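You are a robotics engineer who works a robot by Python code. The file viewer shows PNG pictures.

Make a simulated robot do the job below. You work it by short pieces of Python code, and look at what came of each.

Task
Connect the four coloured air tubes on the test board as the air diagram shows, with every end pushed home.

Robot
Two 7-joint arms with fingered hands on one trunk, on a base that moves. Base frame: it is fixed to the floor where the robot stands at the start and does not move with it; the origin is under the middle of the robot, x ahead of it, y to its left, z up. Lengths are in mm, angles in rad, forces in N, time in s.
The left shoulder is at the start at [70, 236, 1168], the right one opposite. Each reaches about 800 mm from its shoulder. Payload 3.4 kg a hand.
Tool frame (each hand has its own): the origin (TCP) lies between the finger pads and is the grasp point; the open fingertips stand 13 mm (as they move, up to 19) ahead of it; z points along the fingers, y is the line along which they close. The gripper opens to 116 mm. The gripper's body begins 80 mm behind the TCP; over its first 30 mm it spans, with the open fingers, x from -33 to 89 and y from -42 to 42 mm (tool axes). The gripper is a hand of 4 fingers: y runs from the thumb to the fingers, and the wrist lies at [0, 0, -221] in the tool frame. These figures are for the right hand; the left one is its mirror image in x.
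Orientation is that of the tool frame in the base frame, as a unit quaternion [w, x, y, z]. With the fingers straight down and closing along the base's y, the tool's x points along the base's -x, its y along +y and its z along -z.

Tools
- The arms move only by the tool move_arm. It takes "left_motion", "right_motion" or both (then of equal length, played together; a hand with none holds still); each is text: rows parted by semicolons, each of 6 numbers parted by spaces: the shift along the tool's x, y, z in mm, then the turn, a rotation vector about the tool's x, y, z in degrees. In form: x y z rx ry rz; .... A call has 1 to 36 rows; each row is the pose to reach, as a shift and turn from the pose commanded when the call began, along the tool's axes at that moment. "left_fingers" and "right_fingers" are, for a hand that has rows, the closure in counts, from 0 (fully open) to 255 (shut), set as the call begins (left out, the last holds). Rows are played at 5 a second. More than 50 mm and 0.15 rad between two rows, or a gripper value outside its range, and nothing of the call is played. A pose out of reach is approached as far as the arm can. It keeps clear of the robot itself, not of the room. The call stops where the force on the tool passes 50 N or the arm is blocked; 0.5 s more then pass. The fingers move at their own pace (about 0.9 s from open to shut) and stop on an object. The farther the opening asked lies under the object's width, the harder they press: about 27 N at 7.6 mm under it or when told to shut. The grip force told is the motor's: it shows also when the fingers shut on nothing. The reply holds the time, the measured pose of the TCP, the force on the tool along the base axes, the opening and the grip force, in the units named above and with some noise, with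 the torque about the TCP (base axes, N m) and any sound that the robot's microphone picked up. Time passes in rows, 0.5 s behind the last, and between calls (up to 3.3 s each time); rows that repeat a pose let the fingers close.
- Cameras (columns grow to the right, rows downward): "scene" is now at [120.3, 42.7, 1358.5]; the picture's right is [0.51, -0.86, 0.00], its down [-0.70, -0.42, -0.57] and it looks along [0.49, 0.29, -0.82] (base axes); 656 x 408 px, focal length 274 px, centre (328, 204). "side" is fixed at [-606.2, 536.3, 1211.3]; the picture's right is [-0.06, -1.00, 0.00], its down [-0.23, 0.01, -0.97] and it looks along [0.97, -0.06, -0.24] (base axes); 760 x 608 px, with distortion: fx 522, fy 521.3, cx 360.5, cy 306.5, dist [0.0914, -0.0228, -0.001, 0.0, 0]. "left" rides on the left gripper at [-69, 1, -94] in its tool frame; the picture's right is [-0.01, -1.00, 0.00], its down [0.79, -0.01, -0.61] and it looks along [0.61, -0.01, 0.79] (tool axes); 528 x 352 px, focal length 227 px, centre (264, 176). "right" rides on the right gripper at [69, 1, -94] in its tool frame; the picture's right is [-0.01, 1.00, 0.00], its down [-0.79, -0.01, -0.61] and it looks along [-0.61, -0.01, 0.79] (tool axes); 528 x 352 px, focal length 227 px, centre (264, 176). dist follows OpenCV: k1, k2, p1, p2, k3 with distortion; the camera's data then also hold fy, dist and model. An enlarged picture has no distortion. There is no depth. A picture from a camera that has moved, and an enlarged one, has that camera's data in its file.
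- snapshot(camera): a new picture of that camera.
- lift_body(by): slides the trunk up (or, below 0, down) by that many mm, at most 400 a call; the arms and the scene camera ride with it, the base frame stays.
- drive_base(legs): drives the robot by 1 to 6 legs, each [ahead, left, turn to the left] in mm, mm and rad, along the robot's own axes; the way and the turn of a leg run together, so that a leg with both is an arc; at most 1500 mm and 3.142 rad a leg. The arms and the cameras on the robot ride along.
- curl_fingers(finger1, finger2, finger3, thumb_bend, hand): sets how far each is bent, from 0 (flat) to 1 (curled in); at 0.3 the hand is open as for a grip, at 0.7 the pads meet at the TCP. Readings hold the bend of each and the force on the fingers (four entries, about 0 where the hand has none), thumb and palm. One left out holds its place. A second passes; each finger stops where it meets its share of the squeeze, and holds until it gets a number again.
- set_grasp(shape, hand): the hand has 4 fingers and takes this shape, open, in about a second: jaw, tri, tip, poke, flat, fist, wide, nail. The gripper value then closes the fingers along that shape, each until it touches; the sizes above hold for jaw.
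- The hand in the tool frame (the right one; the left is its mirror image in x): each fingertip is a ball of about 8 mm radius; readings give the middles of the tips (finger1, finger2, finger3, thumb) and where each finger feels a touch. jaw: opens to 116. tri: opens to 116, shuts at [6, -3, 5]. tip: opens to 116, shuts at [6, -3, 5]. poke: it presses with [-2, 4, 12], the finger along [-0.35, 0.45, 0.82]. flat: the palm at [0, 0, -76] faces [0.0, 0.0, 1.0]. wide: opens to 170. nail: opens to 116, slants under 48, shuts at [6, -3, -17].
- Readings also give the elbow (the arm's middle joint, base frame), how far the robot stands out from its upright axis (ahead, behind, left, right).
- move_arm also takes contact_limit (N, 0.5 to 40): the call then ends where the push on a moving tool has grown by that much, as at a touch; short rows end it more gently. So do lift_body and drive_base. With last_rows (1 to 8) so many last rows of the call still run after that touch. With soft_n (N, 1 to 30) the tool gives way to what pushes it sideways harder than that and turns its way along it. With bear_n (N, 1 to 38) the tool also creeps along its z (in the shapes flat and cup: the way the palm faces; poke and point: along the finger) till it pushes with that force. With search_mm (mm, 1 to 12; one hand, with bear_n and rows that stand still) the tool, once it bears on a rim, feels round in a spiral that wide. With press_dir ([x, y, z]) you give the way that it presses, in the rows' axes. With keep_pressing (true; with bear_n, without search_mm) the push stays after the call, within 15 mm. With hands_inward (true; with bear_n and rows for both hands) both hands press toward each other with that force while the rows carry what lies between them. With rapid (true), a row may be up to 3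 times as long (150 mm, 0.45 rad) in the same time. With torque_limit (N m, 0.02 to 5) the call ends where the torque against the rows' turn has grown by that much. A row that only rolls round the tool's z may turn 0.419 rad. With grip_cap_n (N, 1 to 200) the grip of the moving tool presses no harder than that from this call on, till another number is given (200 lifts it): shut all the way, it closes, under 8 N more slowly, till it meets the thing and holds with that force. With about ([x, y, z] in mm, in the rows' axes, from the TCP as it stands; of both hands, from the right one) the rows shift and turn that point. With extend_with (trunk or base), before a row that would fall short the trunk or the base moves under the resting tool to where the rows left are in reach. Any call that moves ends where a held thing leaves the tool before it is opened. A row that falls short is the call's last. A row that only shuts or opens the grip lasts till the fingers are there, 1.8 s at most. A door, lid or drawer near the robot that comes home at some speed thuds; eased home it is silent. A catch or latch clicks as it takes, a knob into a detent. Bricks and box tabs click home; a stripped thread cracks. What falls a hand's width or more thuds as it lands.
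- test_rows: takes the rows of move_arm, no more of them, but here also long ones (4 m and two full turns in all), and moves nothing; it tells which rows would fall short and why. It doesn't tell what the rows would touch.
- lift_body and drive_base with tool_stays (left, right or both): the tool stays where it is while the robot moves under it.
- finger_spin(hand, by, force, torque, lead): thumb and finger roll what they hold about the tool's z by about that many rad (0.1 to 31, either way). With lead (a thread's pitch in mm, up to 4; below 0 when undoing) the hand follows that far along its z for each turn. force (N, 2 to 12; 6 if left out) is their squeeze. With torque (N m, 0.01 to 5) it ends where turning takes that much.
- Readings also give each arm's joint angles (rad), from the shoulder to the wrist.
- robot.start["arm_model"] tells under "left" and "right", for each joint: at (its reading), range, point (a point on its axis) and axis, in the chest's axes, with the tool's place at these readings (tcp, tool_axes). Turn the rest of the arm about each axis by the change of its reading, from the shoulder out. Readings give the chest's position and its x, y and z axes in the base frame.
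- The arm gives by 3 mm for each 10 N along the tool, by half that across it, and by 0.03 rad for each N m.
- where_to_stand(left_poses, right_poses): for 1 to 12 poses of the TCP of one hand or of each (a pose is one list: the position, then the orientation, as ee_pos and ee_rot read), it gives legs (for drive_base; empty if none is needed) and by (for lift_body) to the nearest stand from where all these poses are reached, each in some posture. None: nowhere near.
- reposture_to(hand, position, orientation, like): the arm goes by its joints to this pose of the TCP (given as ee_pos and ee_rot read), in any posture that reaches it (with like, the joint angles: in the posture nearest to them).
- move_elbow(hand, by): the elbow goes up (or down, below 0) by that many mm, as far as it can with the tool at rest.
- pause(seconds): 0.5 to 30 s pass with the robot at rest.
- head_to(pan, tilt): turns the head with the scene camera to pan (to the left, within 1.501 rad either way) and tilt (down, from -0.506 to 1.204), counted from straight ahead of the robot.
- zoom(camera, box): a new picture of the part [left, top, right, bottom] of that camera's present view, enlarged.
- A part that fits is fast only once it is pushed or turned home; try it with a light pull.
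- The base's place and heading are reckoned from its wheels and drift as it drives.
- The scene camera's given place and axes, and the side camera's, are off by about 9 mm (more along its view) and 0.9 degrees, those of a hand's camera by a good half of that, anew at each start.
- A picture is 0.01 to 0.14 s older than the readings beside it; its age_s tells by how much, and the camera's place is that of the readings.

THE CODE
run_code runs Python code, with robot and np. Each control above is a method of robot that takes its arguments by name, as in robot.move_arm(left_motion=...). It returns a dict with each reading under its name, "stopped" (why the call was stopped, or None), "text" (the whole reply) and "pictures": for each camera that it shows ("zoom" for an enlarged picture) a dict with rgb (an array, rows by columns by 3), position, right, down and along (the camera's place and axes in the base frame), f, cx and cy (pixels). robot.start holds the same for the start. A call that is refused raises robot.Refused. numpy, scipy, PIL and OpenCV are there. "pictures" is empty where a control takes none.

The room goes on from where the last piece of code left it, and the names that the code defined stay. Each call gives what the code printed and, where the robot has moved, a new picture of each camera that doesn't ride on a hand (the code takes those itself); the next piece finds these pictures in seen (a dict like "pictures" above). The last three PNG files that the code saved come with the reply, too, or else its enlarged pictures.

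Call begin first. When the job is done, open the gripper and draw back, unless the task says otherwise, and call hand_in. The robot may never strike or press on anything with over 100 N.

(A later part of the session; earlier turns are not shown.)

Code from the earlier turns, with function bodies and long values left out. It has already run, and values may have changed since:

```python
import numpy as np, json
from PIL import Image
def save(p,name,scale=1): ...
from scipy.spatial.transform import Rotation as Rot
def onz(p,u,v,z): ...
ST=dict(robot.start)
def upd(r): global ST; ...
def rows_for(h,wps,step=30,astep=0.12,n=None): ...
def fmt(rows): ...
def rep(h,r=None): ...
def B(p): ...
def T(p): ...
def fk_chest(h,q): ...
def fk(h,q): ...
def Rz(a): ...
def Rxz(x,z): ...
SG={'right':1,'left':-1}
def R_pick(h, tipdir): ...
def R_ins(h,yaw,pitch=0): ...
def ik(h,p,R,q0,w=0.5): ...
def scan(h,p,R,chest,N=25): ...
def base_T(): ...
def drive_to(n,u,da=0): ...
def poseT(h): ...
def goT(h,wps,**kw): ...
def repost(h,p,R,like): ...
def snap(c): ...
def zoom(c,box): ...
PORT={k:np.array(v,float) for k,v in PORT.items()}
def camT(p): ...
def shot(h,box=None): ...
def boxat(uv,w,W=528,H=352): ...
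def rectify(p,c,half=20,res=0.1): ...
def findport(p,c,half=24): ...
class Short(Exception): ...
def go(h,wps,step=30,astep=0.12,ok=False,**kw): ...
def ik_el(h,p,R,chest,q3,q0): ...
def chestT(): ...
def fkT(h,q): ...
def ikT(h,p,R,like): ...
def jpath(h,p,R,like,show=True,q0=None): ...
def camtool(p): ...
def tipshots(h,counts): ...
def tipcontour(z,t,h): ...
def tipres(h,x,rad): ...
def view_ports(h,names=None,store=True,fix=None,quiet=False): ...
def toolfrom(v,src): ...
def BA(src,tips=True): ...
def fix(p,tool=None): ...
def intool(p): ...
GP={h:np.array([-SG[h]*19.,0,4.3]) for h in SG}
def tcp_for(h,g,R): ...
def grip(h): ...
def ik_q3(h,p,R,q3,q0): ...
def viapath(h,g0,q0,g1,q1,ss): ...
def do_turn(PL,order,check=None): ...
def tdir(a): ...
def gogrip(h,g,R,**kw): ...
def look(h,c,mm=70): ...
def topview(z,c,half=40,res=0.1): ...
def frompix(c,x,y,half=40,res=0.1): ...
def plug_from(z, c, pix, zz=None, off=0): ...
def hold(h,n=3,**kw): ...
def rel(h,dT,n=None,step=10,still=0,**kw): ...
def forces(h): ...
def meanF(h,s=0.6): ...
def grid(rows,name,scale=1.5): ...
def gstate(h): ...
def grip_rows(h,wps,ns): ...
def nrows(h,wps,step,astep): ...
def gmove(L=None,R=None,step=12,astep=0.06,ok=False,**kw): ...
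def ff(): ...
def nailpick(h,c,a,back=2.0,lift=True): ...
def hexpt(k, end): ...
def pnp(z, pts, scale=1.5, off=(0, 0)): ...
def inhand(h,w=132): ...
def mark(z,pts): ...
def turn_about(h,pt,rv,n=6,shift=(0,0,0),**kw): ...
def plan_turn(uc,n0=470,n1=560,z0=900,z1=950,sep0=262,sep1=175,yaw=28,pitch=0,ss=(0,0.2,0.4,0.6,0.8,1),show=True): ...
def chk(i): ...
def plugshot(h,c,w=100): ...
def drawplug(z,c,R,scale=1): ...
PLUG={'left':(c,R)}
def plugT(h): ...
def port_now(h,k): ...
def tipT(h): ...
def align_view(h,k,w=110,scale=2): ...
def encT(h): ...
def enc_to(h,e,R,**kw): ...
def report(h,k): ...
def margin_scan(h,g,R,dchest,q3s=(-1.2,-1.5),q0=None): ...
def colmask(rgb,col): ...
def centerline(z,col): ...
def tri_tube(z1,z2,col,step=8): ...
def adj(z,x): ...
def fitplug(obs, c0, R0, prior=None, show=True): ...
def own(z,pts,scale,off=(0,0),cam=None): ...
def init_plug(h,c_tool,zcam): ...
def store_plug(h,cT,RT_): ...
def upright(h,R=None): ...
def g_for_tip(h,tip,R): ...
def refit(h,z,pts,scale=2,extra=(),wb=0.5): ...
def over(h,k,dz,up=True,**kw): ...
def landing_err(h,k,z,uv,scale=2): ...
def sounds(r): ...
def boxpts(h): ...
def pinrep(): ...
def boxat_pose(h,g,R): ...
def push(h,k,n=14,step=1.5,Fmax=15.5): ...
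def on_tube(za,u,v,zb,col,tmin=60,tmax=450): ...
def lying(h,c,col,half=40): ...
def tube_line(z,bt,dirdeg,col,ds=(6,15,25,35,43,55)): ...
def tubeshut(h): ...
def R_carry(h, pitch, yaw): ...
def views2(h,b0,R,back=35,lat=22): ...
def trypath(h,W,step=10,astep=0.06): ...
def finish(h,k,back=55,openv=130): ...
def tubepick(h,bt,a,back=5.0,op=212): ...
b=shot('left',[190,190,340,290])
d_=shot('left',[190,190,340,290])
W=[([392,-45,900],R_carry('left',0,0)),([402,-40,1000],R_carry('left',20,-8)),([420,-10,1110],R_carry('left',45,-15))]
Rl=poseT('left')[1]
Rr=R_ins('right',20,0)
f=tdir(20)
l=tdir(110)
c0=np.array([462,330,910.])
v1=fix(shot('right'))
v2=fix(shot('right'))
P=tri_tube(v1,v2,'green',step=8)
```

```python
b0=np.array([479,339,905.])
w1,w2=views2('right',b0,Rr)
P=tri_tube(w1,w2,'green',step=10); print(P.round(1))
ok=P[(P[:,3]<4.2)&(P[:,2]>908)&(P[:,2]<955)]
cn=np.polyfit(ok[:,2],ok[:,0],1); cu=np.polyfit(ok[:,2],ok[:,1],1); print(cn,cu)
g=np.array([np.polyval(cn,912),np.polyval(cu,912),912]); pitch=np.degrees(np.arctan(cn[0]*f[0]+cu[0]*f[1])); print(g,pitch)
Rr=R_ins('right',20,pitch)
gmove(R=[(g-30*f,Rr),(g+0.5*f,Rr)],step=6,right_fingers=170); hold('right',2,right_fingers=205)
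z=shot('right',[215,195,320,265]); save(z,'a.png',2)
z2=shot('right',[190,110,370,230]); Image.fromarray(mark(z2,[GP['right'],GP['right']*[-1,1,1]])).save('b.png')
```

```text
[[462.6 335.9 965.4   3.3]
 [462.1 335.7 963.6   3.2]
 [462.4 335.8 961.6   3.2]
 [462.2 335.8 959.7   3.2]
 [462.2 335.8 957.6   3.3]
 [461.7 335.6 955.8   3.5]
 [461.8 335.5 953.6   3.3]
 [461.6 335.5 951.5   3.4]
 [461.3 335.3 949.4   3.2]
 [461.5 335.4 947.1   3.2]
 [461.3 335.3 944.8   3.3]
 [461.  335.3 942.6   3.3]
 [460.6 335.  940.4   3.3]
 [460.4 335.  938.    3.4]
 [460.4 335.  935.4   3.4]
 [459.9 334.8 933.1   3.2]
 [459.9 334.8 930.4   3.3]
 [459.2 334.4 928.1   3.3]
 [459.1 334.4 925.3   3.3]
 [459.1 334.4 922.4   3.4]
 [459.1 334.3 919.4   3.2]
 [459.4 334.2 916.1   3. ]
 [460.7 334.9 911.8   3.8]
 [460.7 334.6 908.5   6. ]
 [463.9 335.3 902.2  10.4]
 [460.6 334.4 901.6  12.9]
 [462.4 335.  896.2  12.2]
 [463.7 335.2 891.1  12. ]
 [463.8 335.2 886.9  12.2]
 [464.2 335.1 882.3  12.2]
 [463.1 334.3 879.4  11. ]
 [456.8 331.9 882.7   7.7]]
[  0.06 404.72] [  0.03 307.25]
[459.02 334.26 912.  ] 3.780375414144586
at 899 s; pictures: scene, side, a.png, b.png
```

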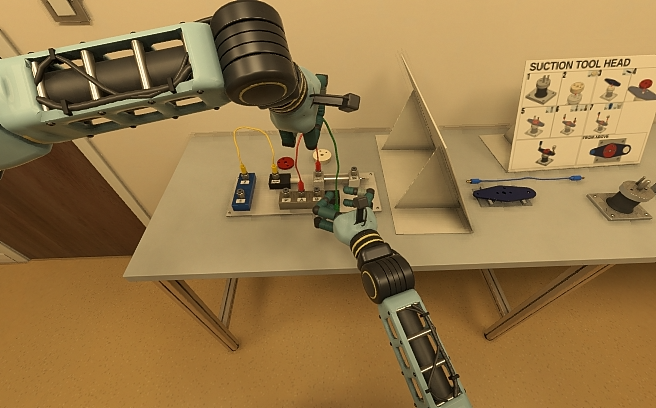

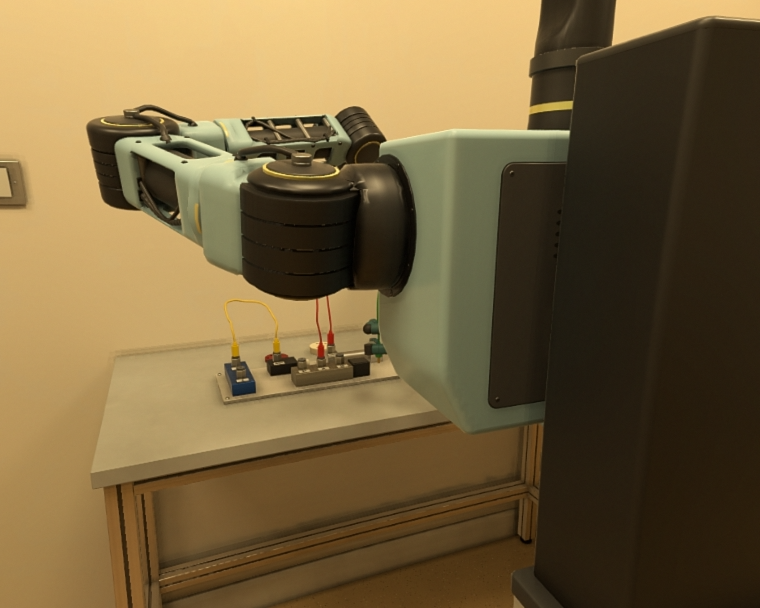

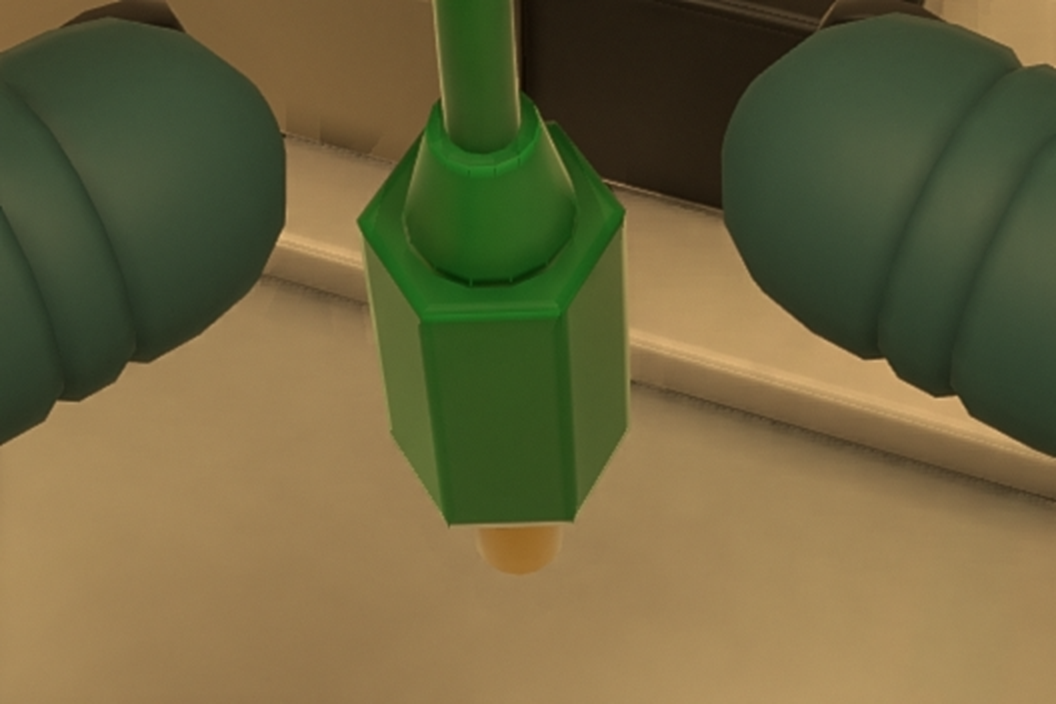

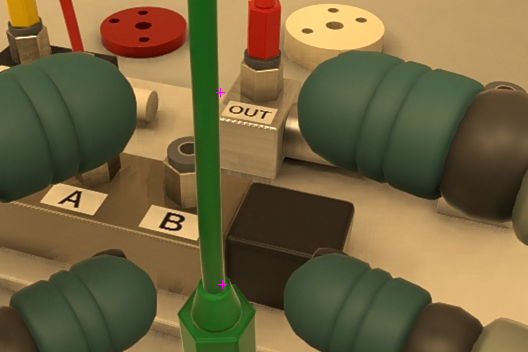

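```python
pts=[(5,-1,555,121),(0,-1,625,212),(1,-1,559,319),(2,-1,422,323),(3,-1,357,221),(0,1,628,430),(1,1,575,521),(2,1,448,526),(3,1,391,433)]
c,R=pnp(intool(z),pts,2); btl=c-19*R[:,2]; print('boot top in tool',btl)
def still(h,col,box,n=5):
    for i in range(n):
        robot.pause(seconds=0.6); z=shot(h,box); m=colmask(z['rgb'],col); m[:, :170]=0; m[:,340:]=0; ys,xs=np.nonzero(m); print((xs.mean().round(1),ys.max(),len(xs)),end=' ')
    print(); return z
z=still('right','green',[215,195,320,265]); save(z,'a.png',2)
```

```text
centre [-41.58  -0.55  -7.85] axis [-0.993, 0.044, 0.111] theta 6.4 err px 2.2
boot top in tool [-22.72  -1.39  -9.96]
(245.1, 266, 18871) (243.3, 262, 18724) (246.8, 262, 18578) (245.0, 261, 18534) (246.7, 264, 18781)
at 902 s; pictures: scene, side, a.png
```

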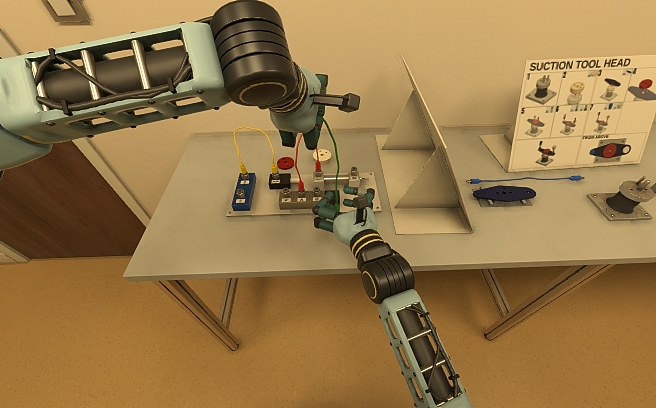

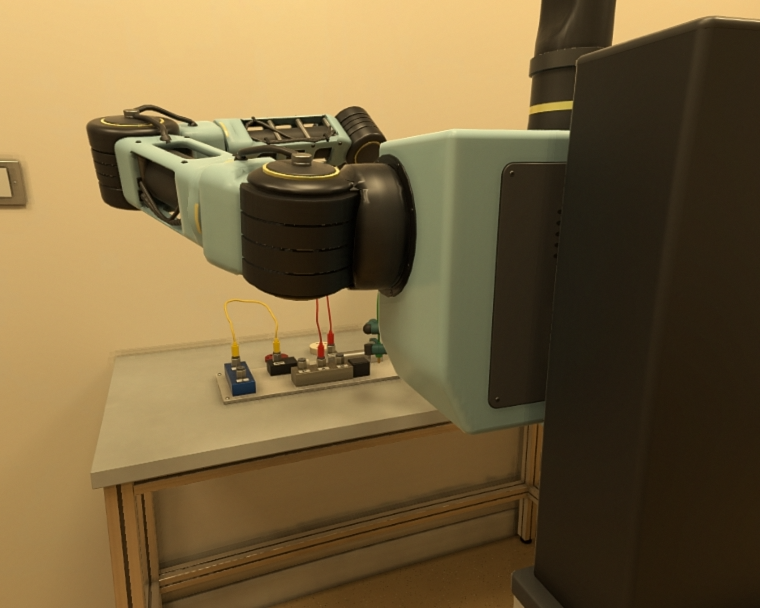

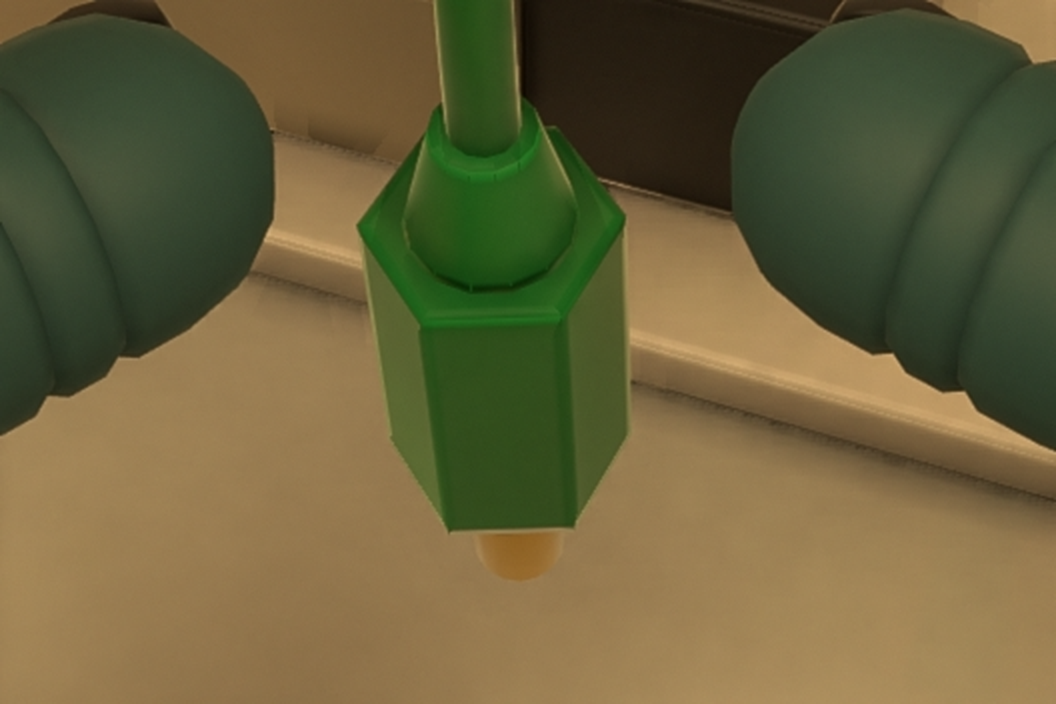

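```python
Rt=poseT('right')[1]; rel('right',Rt@np.array([2.3,-1.4,2.8]),n=2,still=1)
r=hold('right',6,right_fingers=255,grip_cap_n=200); gstate('right')
z=shot('right',[215,195,320,265]); save(z,'a.png',2); save(shot('right'),'b.png',1.3)
```

```text
right w 0.2 gf 11.9 [0.0, 0.0, 0.0, 0.1, 0.1, 0.1] [[19.3, 5.9, -17.2], [-19.2, 5.4, -18.7], [-19.2, -6.0, -17.4], [18.7, -4.6, -17.4]] F [0.31 0.64 1.  ] grip [463.42 335.17 913.94]
at 905 s; pictures: scene, side, a.png, b.png
```

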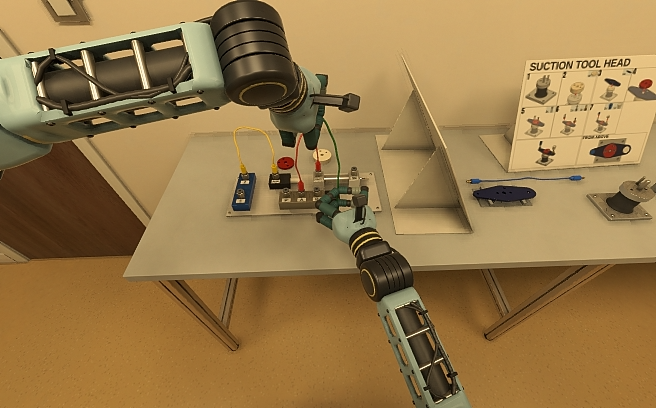

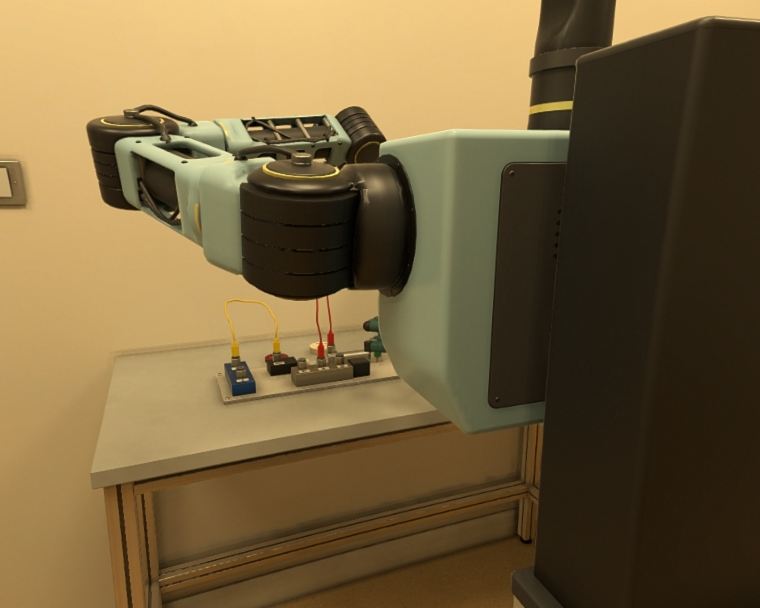

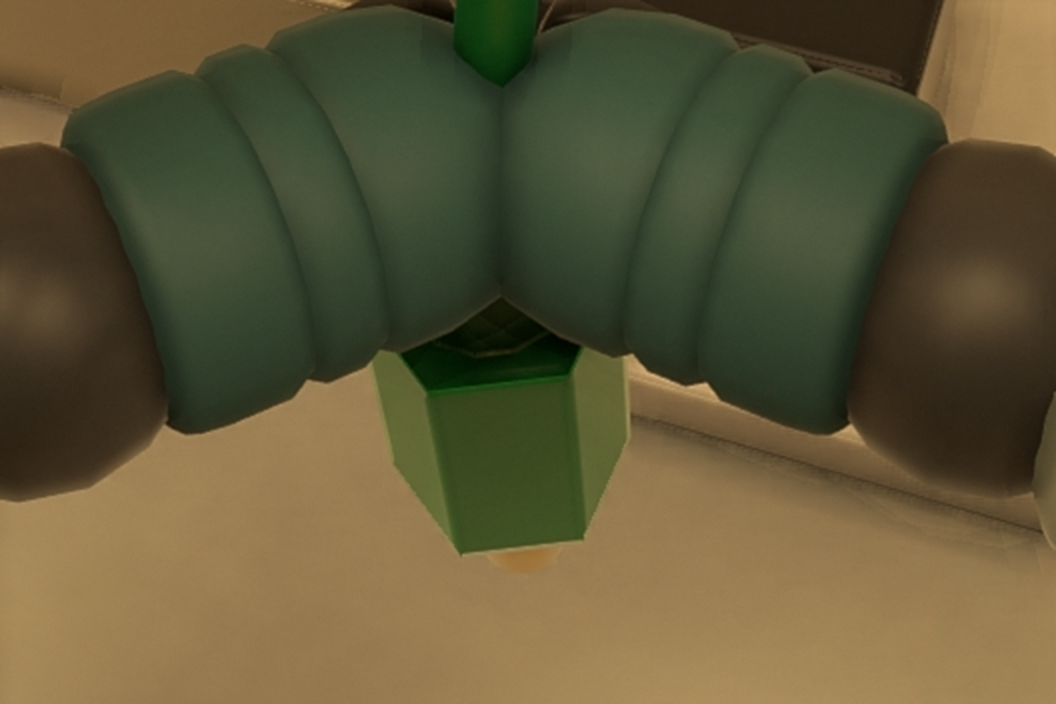

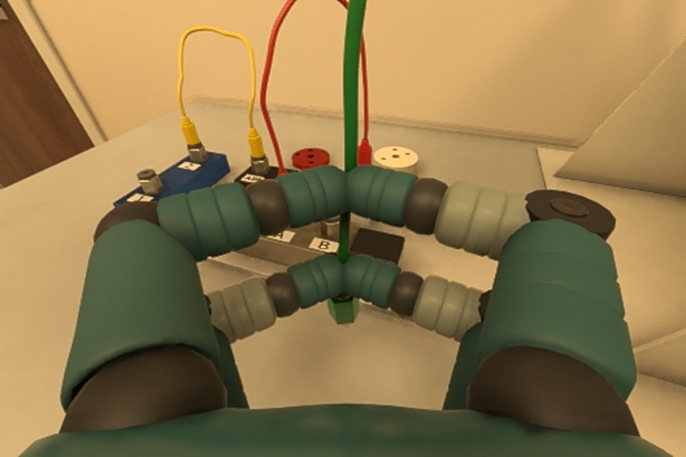

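```python
PLUG['right']=(np.array([-43.3,0,-9.5]),R)
refit('right',z,[(1,-1,572,376),(2,-1,427,391),(0,1,628,440),(1,1,585,540),(2,1,461,554),(3,1,394,463)],wb=1.5)
Rr=Rz(-3)@upright('right'); print(Rr[:,2],Rr[:,1])
gl=grip('left'); gr=grip('right'); Rl=poseT('left')[1]; R0=poseT('right')[1]
g2=g_for_tip('right',PORT['IN']+[0,0,24],Rr); print(g2)
gmove(L=[(gl+[0,0,0],Rl),([545,385,1105],Rl),([612,362,1085],Rl)],R=[(gr+[0,0,25],R0),([545,305,945],Rr),(g2,Rr)],step=8)
print(ST['right_joint angles'],ST['left_joint angles'],forces('right'),forces('left'))
s,X=port_now('right','IN'); print(s,X,X-PORT['IN'])
z,im=align_view('right','IN'); Image.fromarray(im).save('a.png')
```

```text
fit centre [465.92 336.69 888.49] axis [ 0.15  0.   -0.99] res 1.7
in tool [-44.22  -0.53  -8.56] [-0.98  0.05  0.2 ] boot top [-25.65  -1.55 -12.43]
[ 0.93  0.29 -0.2 ] [ 0.29 -0.96 -0.05]
[635.22 272.18 931.66]
[0.478, -0.037, -0.264, 1.381, 0.178, -0.487, 1.541] [1.7, 0.234, -1.552, 1.23, 1.093, -1.096, 0.864] [-0.41 -0.29 -1.3 ] [-0.73  0.02  0.7 ]
0.6747828722000122 [635.6  277.07 856.13] [1.7 3.3 0. ]
at 911 s; pictures: scene, side, a.png
```

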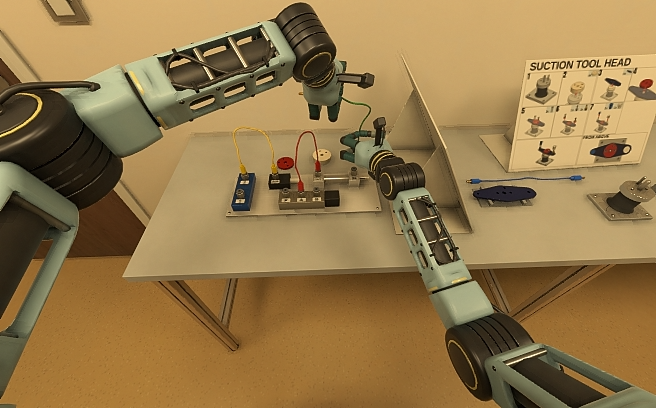

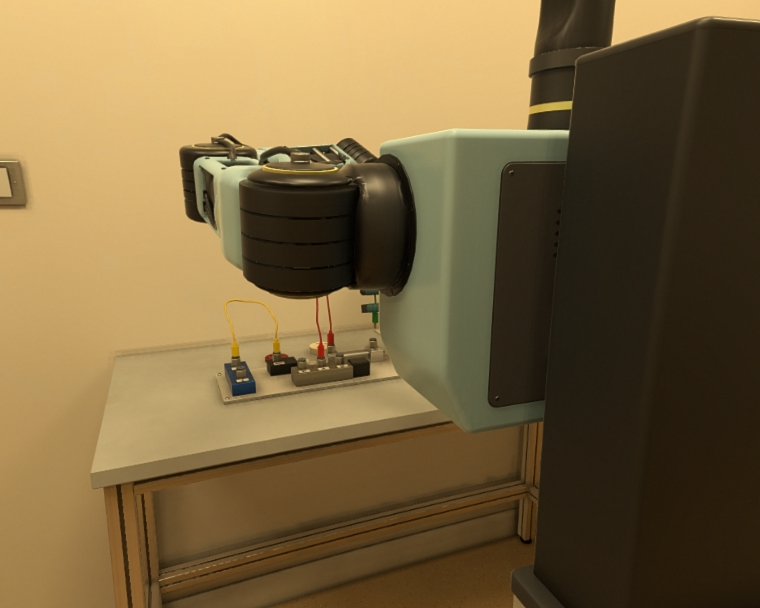

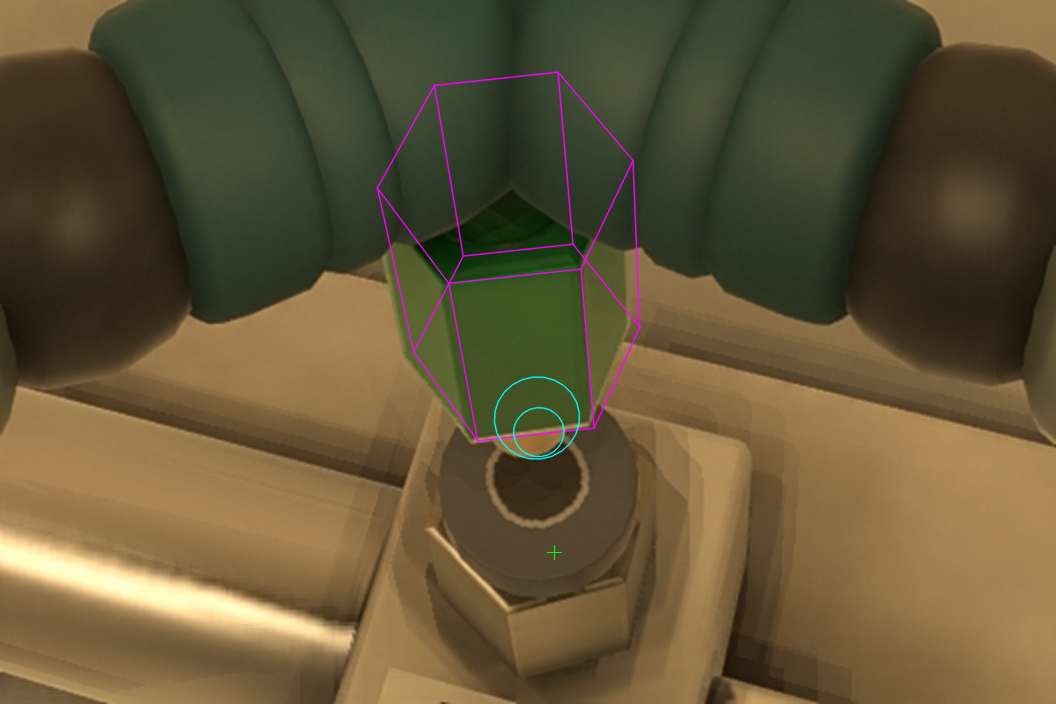

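```python
refit('right',z,[(1,-1,577,268),(2,-1,443,286),(0,1,630,322),(1,1,590,424),(2,1,471,442),(3,1,406,355)],wb=1.0)
X=onz(fix(z),537/2,479/2,PORT['IN'][2]); dP=X-PORT['IN']; print(dP); PORT['IN']=X.copy()
Rr=upright('right')
gmove(L=[([612,360,1068],Rl)],R=[(g_for_tip('right',X+[0,0,7],Rr),Rr)],step=4); hold('right',1)
z,im=align_view('right','IN'); Image.fromarray(im).save('a.png'); report('right','IN'); print(boxpts('right').round())
```

```text
fit centre [630.04 274.49 906.08] axis [ 0.  0. -1.] res 0.8
in tool [-44.07  -1.05  -8.69] [-0.98  0.05  0.21] boot top [-25.52  -2.02 -12.69]
[1.67 3.27 0.  ]
rel. hole (fwd,left,up): plug [ 2.51 -1.52 32.37] tip [ 2.56 -1.68  6.37] axis [ 0.   -0.01 -1.  ] pads [ 3.51 -3.72 57.72] enc [11.42 -5.46 94.84]
[[558. 292. 898.]
 [525. 282. 905.]
 [570. 254. 896.]
 [537. 244. 903.]]
at 913 s; pictures: scene, side, a.png
```

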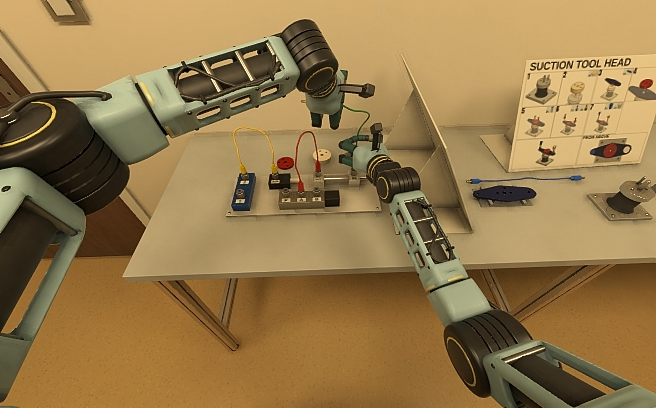

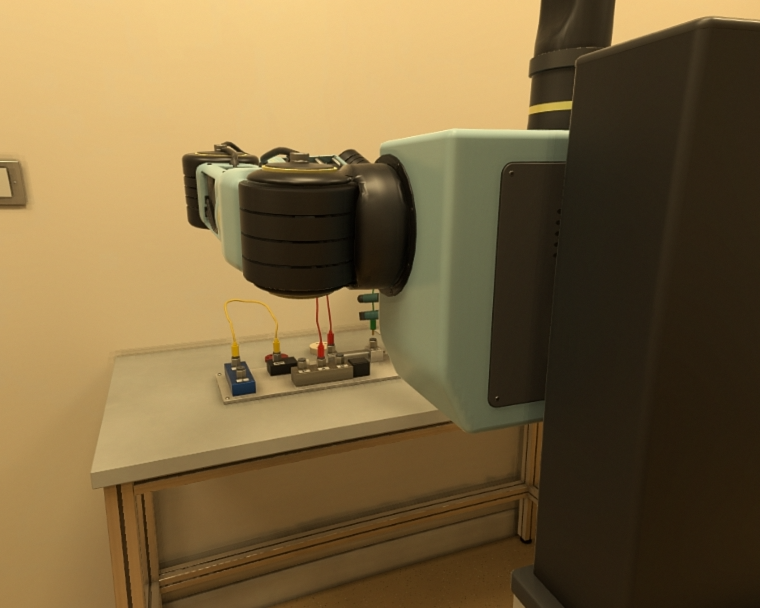

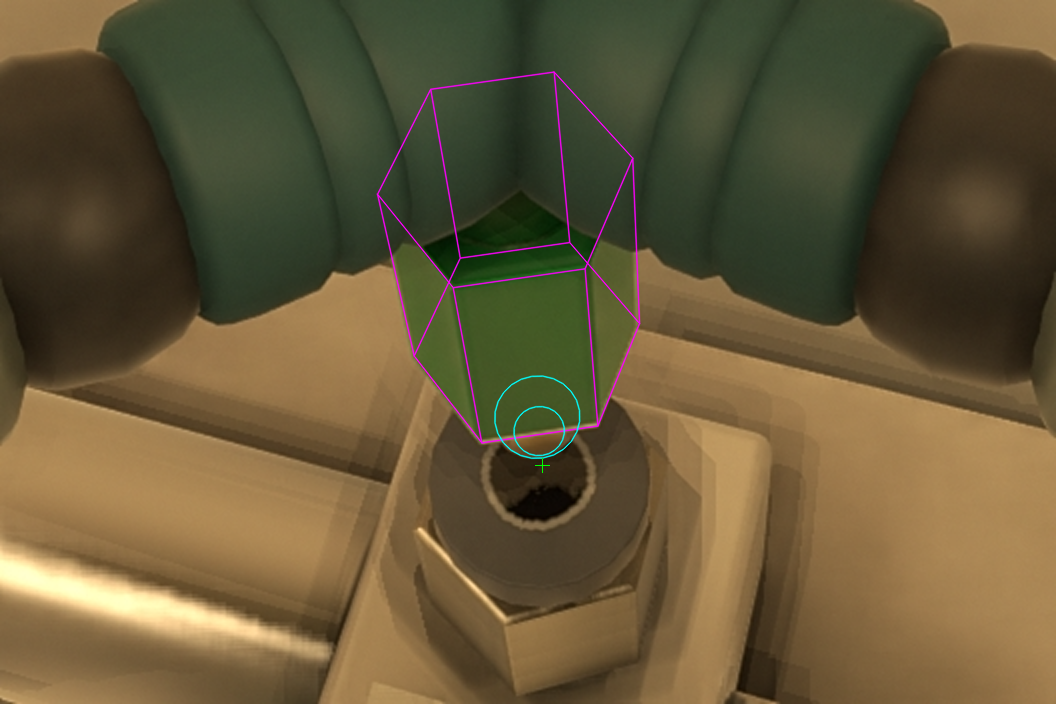

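```python
d=landing_err('right','IN',z,(538,475))
r=rel('right',[d[0]*0.7,d[1]*0.7,-10.5],n=10,contact_limit=3); print(r['stopped'],meanF('right')); report('right','IN')
z,im=align_view('right','IN'); Image.fromarray(im).save('a.png')
sd=shot('side',[340,300,420,364]); save(sd,'b.png',0.8)
```

```text
err [-0.78  0.14 -6.37]
None [-0.15 -0.5   0.32]
rel. hole (fwd,left,up): plug [ 1.44 -1.13 21.07] tip [ 1.48 -1.29 -4.93] axis [ 0.   -0.01 -1.  ] pads [ 2.43 -3.33 46.42] enc [10.35 -5.08 83.54]
at 916 s; pictures: scene, side, a.png, b.png
```

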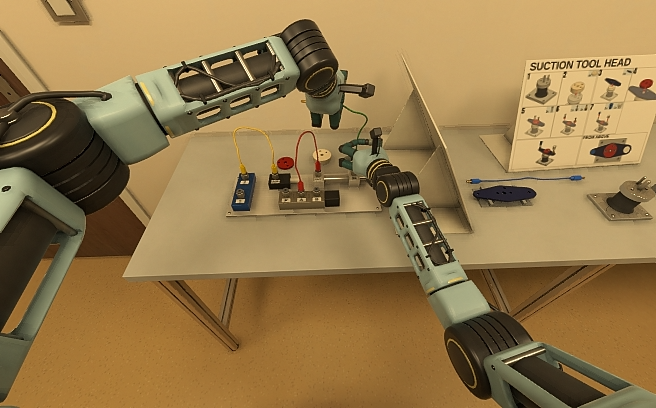

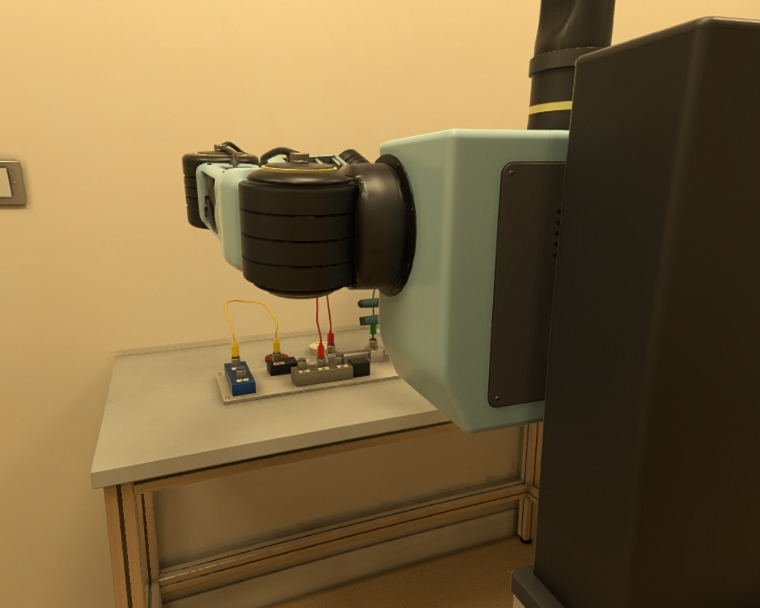

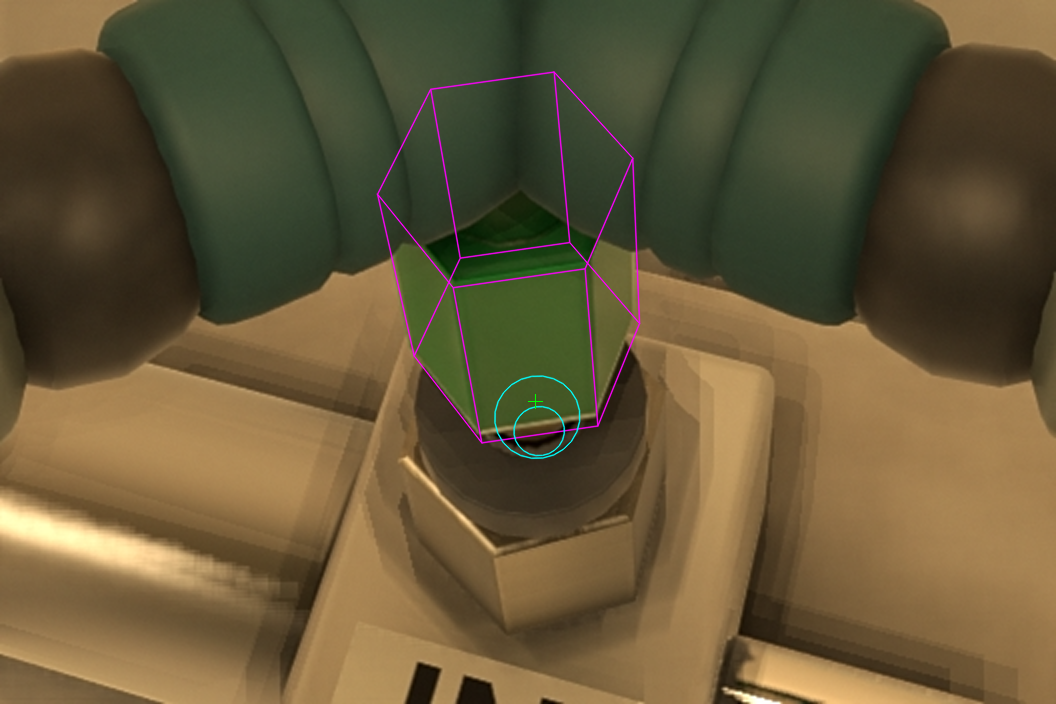

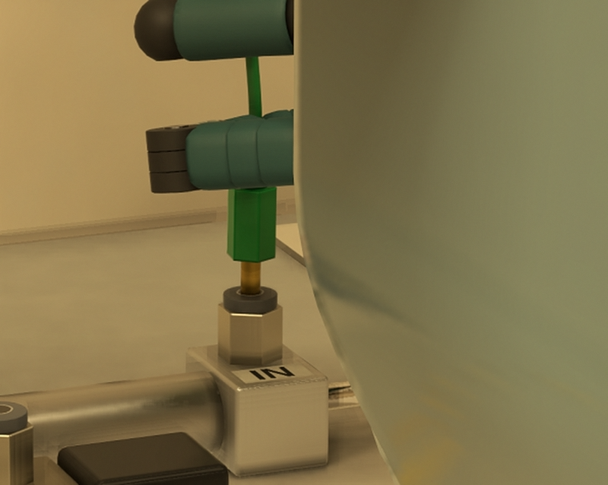

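```python
rel('right',0.7*f,n=1,still=1)
hd=push('right','IN',n=17)
z,im=align_view('right','IN'); sd=shot('side',[340,310,420,363.3]); save(z,'a.png',1.2); save(sd,'b.png',0.8); gstate('right')
```

```text
0 None [ 4.8 -0.8 44.9] F [0.2  0.05 1.54] None
1 None [ 5.4 -0.8 45. ] F [0.28 0.16 2.69] None
2 None [ 2.7 -1.3 43.9] F [-0.4  -0.65  3.76] None
3 None [ 4.1 -1.2 42.2] F [-0.32 -0.31  2.37] None
4 None [ 2.7 -1.9 40.7] F [-0.23  0.21  3.9 ] None
5 None [ 3.7  0.5 40.2] F [-0.41 -0.11  5.54] None
6 None [ 3.5  0.6 39.8] F [-0.24 -0.13  7.54] None
7 None [ 3.3 -0.4 39.2] F [0.1  0.19 7.59] None
8 None [ 4.5  0.1 38.3] F [-0.46 -0.38  9.65] None
9 None [ 2.6 -0.8 36.7] F [-0.3   0.1  11.58] None
10 None [ 3.4 -1.5 33.9] F [-0.3  -0.29  8.82] snap
11 None [ 3.  -1.6 33.6] F [ 0.51  0.39 10.29] None
12 None [ 3.4 -1.4 33.4] F [-1.67 -0.36 12.21] None
13 None [ 3.  -1.1 33. ] F [-0.14 -0.06 15.98] None
right w 0.2 gf 5.4 [0.0, 0.0, 10.3, 0.0, 0.0, 0.0] [[18.8, 7.0, -17.4], [-18.5, 5.2, -18.4], [-19.5, -6.7, -17.1], [18.9, -5.2, -17.5]] F [ 0.14 -1.2  15.6 ] grip [638.59 275.91 889.11]
at 934 s; pictures: scene, side, a.png, b.png
```

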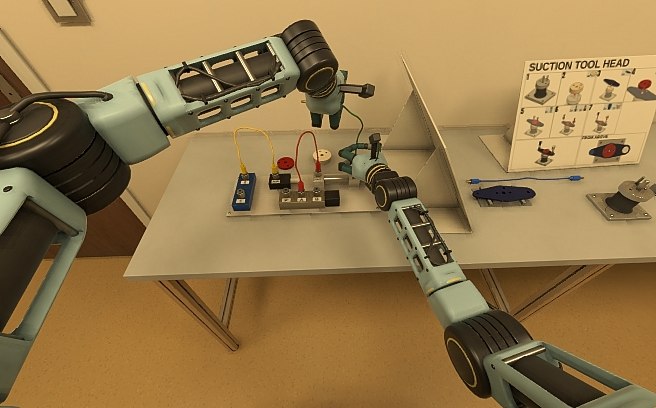

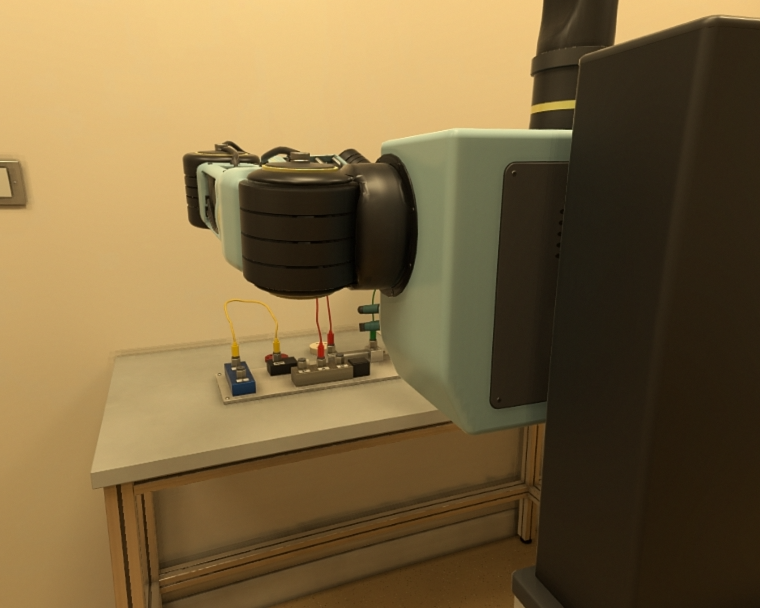

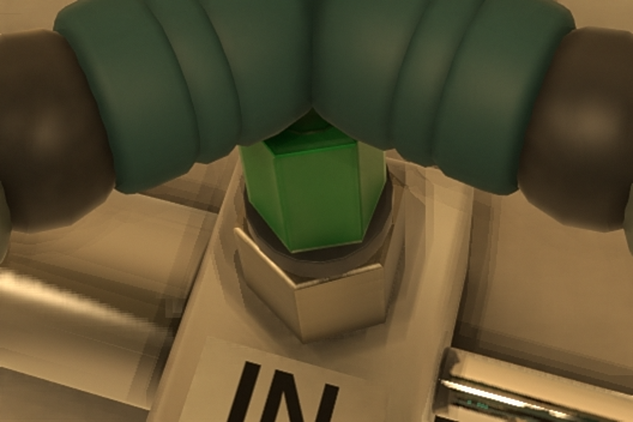

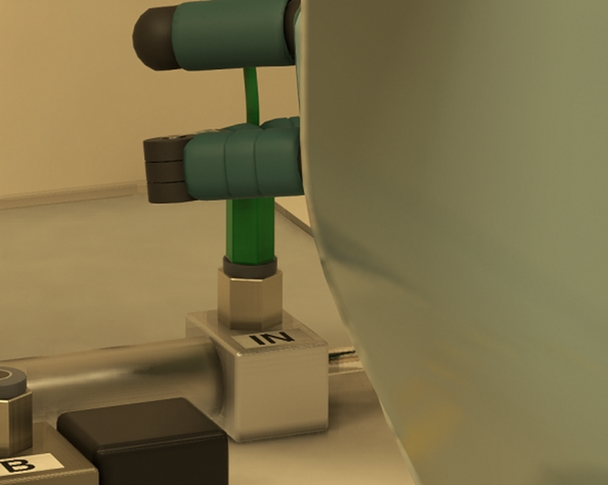

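```python
a,b=finish('right','IN')
grid([[a,b]],'a.png',1.2)
gmove(R=[([480,235,945],R_ins('right',15,5)),([400,170,980],R_ins('right',15,0)),([375,90,1000],R_ins('right',15,0))],step=14)
print(ST['right_joint angles'])
def showpath(h,W,anchor):
    q=np.array(ST[h+'_joint angles']); g0=grip(h); R0=poseT(h)[1]
    for g1,R1 in W:
        rv=Rot.from_matrix(R0.T@R1).as_rotvec()
        for s in(0.33,0.67,1):
            R_=R0@Rot.from_rotvec(rv*s).as_matrix(); g=g0+(np.array(g1)-g0)*s; q,e=ikT(h,tcp_for(h,g,R_),R_,q); print(g.round(),q,round(e,1),'tether',np.linalg.norm(g+38*SG[h]*R_[:,0]-anchor).round())
        g0,R0=np.array(g1,float),R1
W=[([545,325,985],R_ins('left',-10,18))]
showpath('left',W,PORT['IN']+[0,0,30]); trypath('left',W)
```

```text
ease [-2.1  -0.05  2.12]
pull [ 5.4 -0.7 35.7] [-0.83 -0.57 -3.53]
back None
[-0.661, 0.571, 0.278, 2.478, 0.552, -0.234, 1.658]
[ 590.  348. 1039.] [ 1.48  0.33 -1.45  1.45  0.73 -1.01  1.55] 0.0 tether 179.0
[ 567.  336. 1012.] [ 1.22  0.35 -1.31  1.61  0.29 -1.06  2.2 ] 0.0 tether 171.0
[545. 325. 985.] [ 0.98  0.28 -1.22  1.67 -0.12 -1.17  2.78] 0.0 tether 163.0
28 every row is in reach
left fingertips at the last pose, as now bent (base frame): [[428.0, 484.0, 1023.0], [416.0, 482.0, 987.0], [417.0, 470.0, 987.0], [429.0, 472.0, 1023.0]]
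at 948 s; pictures: scene, side, a.png
```

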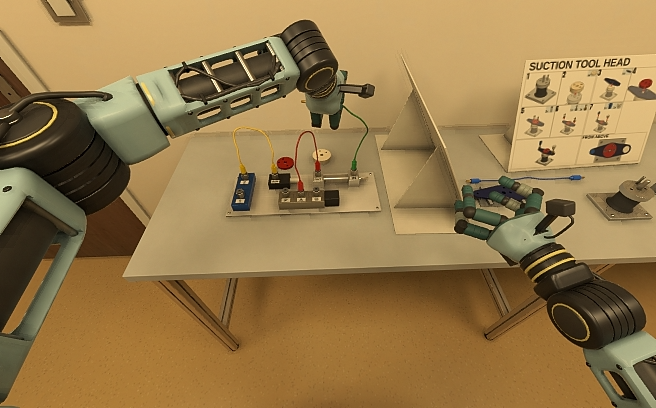

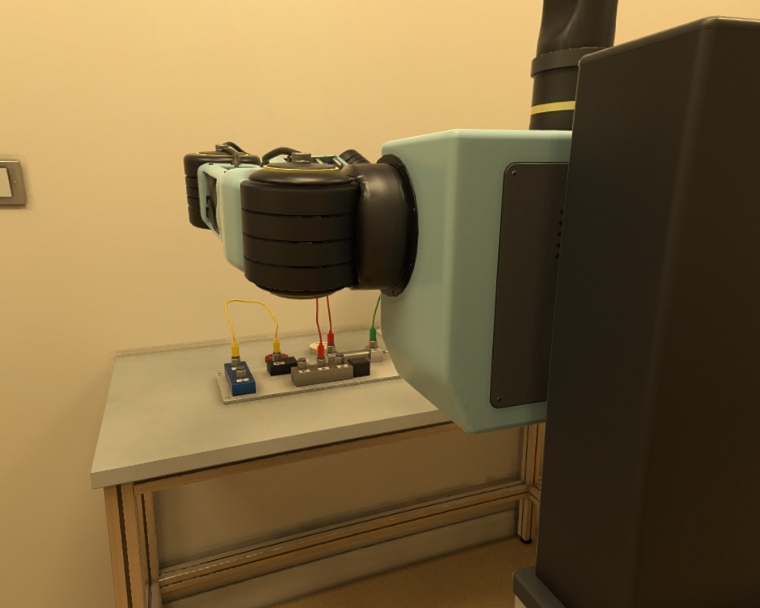

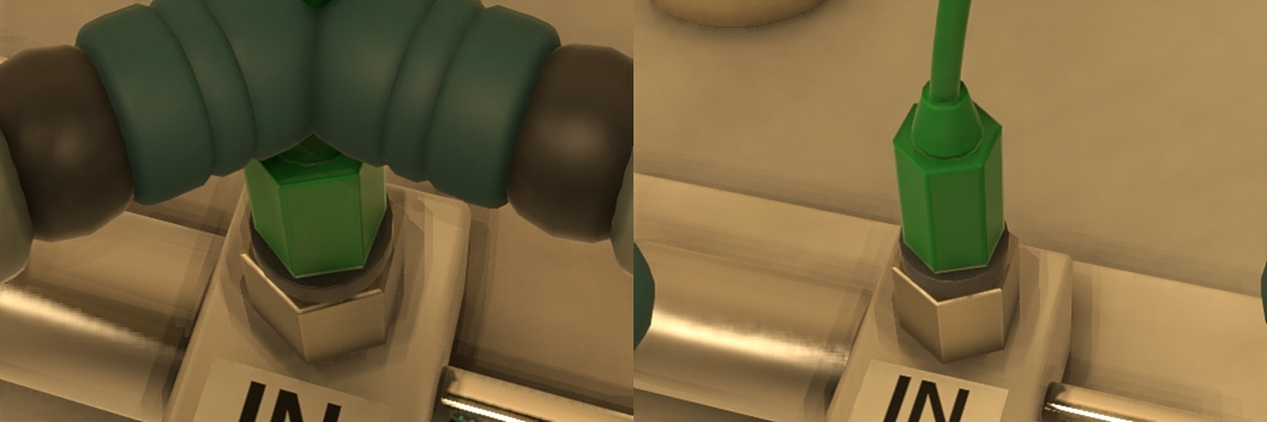

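```python
q0=np.array([0.98,0.28,-1.22,1.67,-0.12,-1.17,2.78])
for ub in(255,180,110):
  for pitch in(5,20):
    Rt=R_ins('left',32,pitch); p=tcp_for('left',[559,381,895],Rt)
    for q3 in(-1.2,-0.8,-0.4,0):
        q,e=ik_el('left',p,Rt,np.array([-63,ub,1162.]),q3,q0); pts=fk_chest('left',q)[2]+[-63,ub,1162]
        print(ub,pitch,q,round(e,1),'el',pts[3].round())
```

```text
255 5 [ 0.76  0.18 -1.2   1.3  -0.72 -1.54  3.2 ] 0.0 el [202. 513. 972.]
255 5 [ 0.51  0.02 -0.8   1.3  -1.09 -1.33  3.03] 0.0 el [156. 474. 933.]
255 5 [ 0.31 -0.26 -0.4   1.3  -1.5  -1.03  2.94] 0.0 el [111. 407. 922.]
255 5 [ 0.24 -0.61  0.    1.3  -2.   -0.72  3.01] 0.0 el [ 86. 334. 951.]
255 20 [ 0.87  0.24 -1.2   1.39 -0.34 -1.58  3.12] 0.0 el [220. 528. 995.]
255 20 [ 0.6   0.06 -0.8   1.39 -0.71 -1.44  2.87] 0.0 el [176. 486. 947.]
255 20 [ 0.39 -0.25 -0.4   1.39 -1.1  -1.17  2.65] 0.0 el [129. 412. 929.]
255 20 [ 0.3  -0.63  0.    1.39 -1.51 -0.83  2.54] 0.0 el [ 98. 329. 960.]
180 5 [ 0.75  0.42 -1.2   1.48 -0.64 -1.5   3.23] 0.0 el [191. 503. 980.]
180 5 [ 0.48  0.26 -0.8   1.48 -0.94 -1.3   3.04] 0.0 el [148. 465. 933.]
180 5 [ 0.27 -0.05 -0.4   1.48 -1.28 -1.    2.87] 0.0 el [105. 391. 907.]
180 5 [ 0.19 -0.45  0.    1.48 -1.71 -0.63  2.83] 0.0 el [ 80. 297. 926.]
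180 20 [ 0.86  0.48 -1.2   1.55 -0.27 -1.52  3.14] 0.0 el [ 206.  516. 1005.]
180 20 [ 0.58  0.31 -0.8   1.55 -0.56 -1.41  2.88] 0.0 el [168. 478. 950.]
180 20 [ 0.36 -0.02 -0.4   1.55 -0.88 -1.17  2.6 ] 0.0 el [126. 399. 916.]
180 20 [ 0.27 -0.45  0.    1.55 -1.21 -0.82  2.36] 0.0 el [ 98. 296. 933.]
110 5 [ 0.75  0.63 -1.2   1.57 -0.58 -1.41  3.29] 0.0 el [174. 484. 996.]
110 5 [ 0.48  0.48 -0.8   1.57 -0.81 -1.25  3.09] 0.0 el [139. 452. 947.]
110 5 [ 0.26  0.18 -0.4   1.57 -1.08 -0.99  2.88] 0.0 el [101. 383. 908.]
110 5 [ 0.18 -0.24  0.    1.57 -1.39 -0.62  2.7 ] 0.0 el [ 81. 279. 906.]
110 20 [ 0.86  0.68 -1.2   1.64 -0.2  -1.42  3.16] 0.0 el [ 186.  496. 1021.]
110 20 [ 0.58  0.53 -0.8   1.64 -0.41 -1.34  2.92] 0.0 el [156. 465. 967.]
110 20 [ 0.35  0.22 -0.4   1.64 -0.67 -1.17  2.62] 0.0 el [123. 395. 919.]
110 20 [ 0.26 -0.23  0.    1.64 -0.93 -0.86  2.27] 0.0 el [102. 283. 913.]
at 948 s; pictures: none, as the robot has not moved
```

```python
for ub in(50,0,-60):
  for pitch in(5,):
    Rt=R_ins('left',32,pitch); p=tcp_for('left',[559,381,895],Rt)
    for q3 in(-0.8,-0.4,-0.2,0,0.3):
        q,e=ik_el('left',p,Rt,np.array([-63,ub,1162.]),q3,q0); pts=fk_chest('left',q)[2]+[-63,ub,1162]
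        print(ub,pitch,q,round(e,1),'el',pts[3].round())
z=shot('left',[210,238,315,308]); save(z,'a.png',1.5)
```

```text
50 5 [ 0.47  0.65 -0.8   1.6  -0.71 -1.19  3.16] 0.0 el [128. 434. 967.]
50 5 [ 0.26  0.38 -0.4   1.6  -0.93 -0.97  2.93] 0.0 el [ 98. 375. 920.]
50 5 [ 0.2   0.18 -0.2   1.6  -1.05 -0.81  2.79] 0.0 el [ 86. 328. 903.]
50 5 [ 0.18 -0.04 -0.    1.6  -1.16 -0.63  2.65] 0.0 el [ 81. 273. 899.]
50 5 [ 0.22 -0.36  0.3   1.6  -1.29 -0.35  2.44] 0.0 el [ 90. 195. 916.]
0 5 [ 0.47  0.78 -0.8   1.59 -0.65 -1.11  3.23] 0.0 el [119. 412. 986.]
0 5 [ 0.26  0.53 -0.4   1.59 -0.83 -0.93  2.99] 0.0 el [ 93. 363. 936.]
0 5 [ 0.2   0.34 -0.2   1.59 -0.92 -0.79  2.84] 0.0 el [ 84. 321. 914.]
0 5 [ 0.18  0.13  0.    1.59 -1.   -0.63  2.67] 0.0 el [ 81. 269. 900.]
0 5 [ 0.22 -0.2   0.3   1.59 -1.04 -0.37  2.34] 0.0 el [ 92. 188. 906.]
-60 5 [ 0.48  0.9  -0.8   1.54 -0.61 -1.    3.32] 0.0 el [ 108.  377. 1007.]
-60 5 [ 0.27  0.69 -0.4   1.54 -0.74 -0.85  3.09] 0.0 el [ 88. 339. 959.]
-60 5 [ 0.2   0.52 -0.2   1.54 -0.81 -0.74  2.93] 0.0 el [ 81. 306. 933.]
-60 5 [ 0.18  0.32  0.    1.54 -0.86 -0.6   2.73] 0.0 el [ 80. 260. 912.]
-60 5 [ 0.23 -0.    0.3   1.54 -0.82 -0.38  2.31] 0.0 el [ 94. 183. 902.]
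at 948 s; pictures: a.png
```

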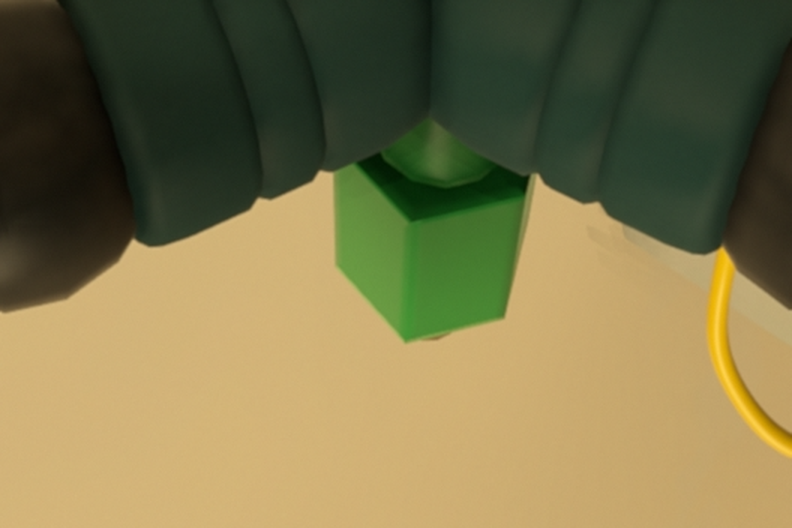

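```python
R0=poseT('left')[1]; R1=R_ins('left',-10,18); rv=Rot.from_matrix(R0.T@R1).as_rotvec(); Rm=R0@Rot.from_rotvec(rv*0.6).as_matrix()
gmove(L=[([560,320,1005],Rm)],step=8); print(ST['left_joint angles'],forces('left'))
def shift_base(du,dn=0,h='left'):
    x,y,a=ST['robot x, y, heading']; d=Rot.from_euler('z',-a).as_matrix()@B([dn,du,0])
    g0=grip(h); r=upd(robot.drive_base(legs=[[float(d[0]),float(d[1]),0]],tool_stays=h)); print('base',base_T(),r['stopped'],grip(h)-g0,ST[h+'_joint angles'],forces(h))
shift_base(-105); 
save(shot('left'),'a.png',1.3)
```

```text
[1.353, 0.321, -1.466, 1.597, 0.37, -1.052, 2.206] [-0.18 -0.57 -0.7 ]
base (array([-66.14, 245.9 ]), -0.016000000000000014) None [-0.81  1.41  1.31] [1.314, 0.66, -1.426, 1.808, 0.429, -0.949, 2.126] [ 0.01 -0.95  0.5 ]
at 956 s; pictures: scene, side, a.png
```

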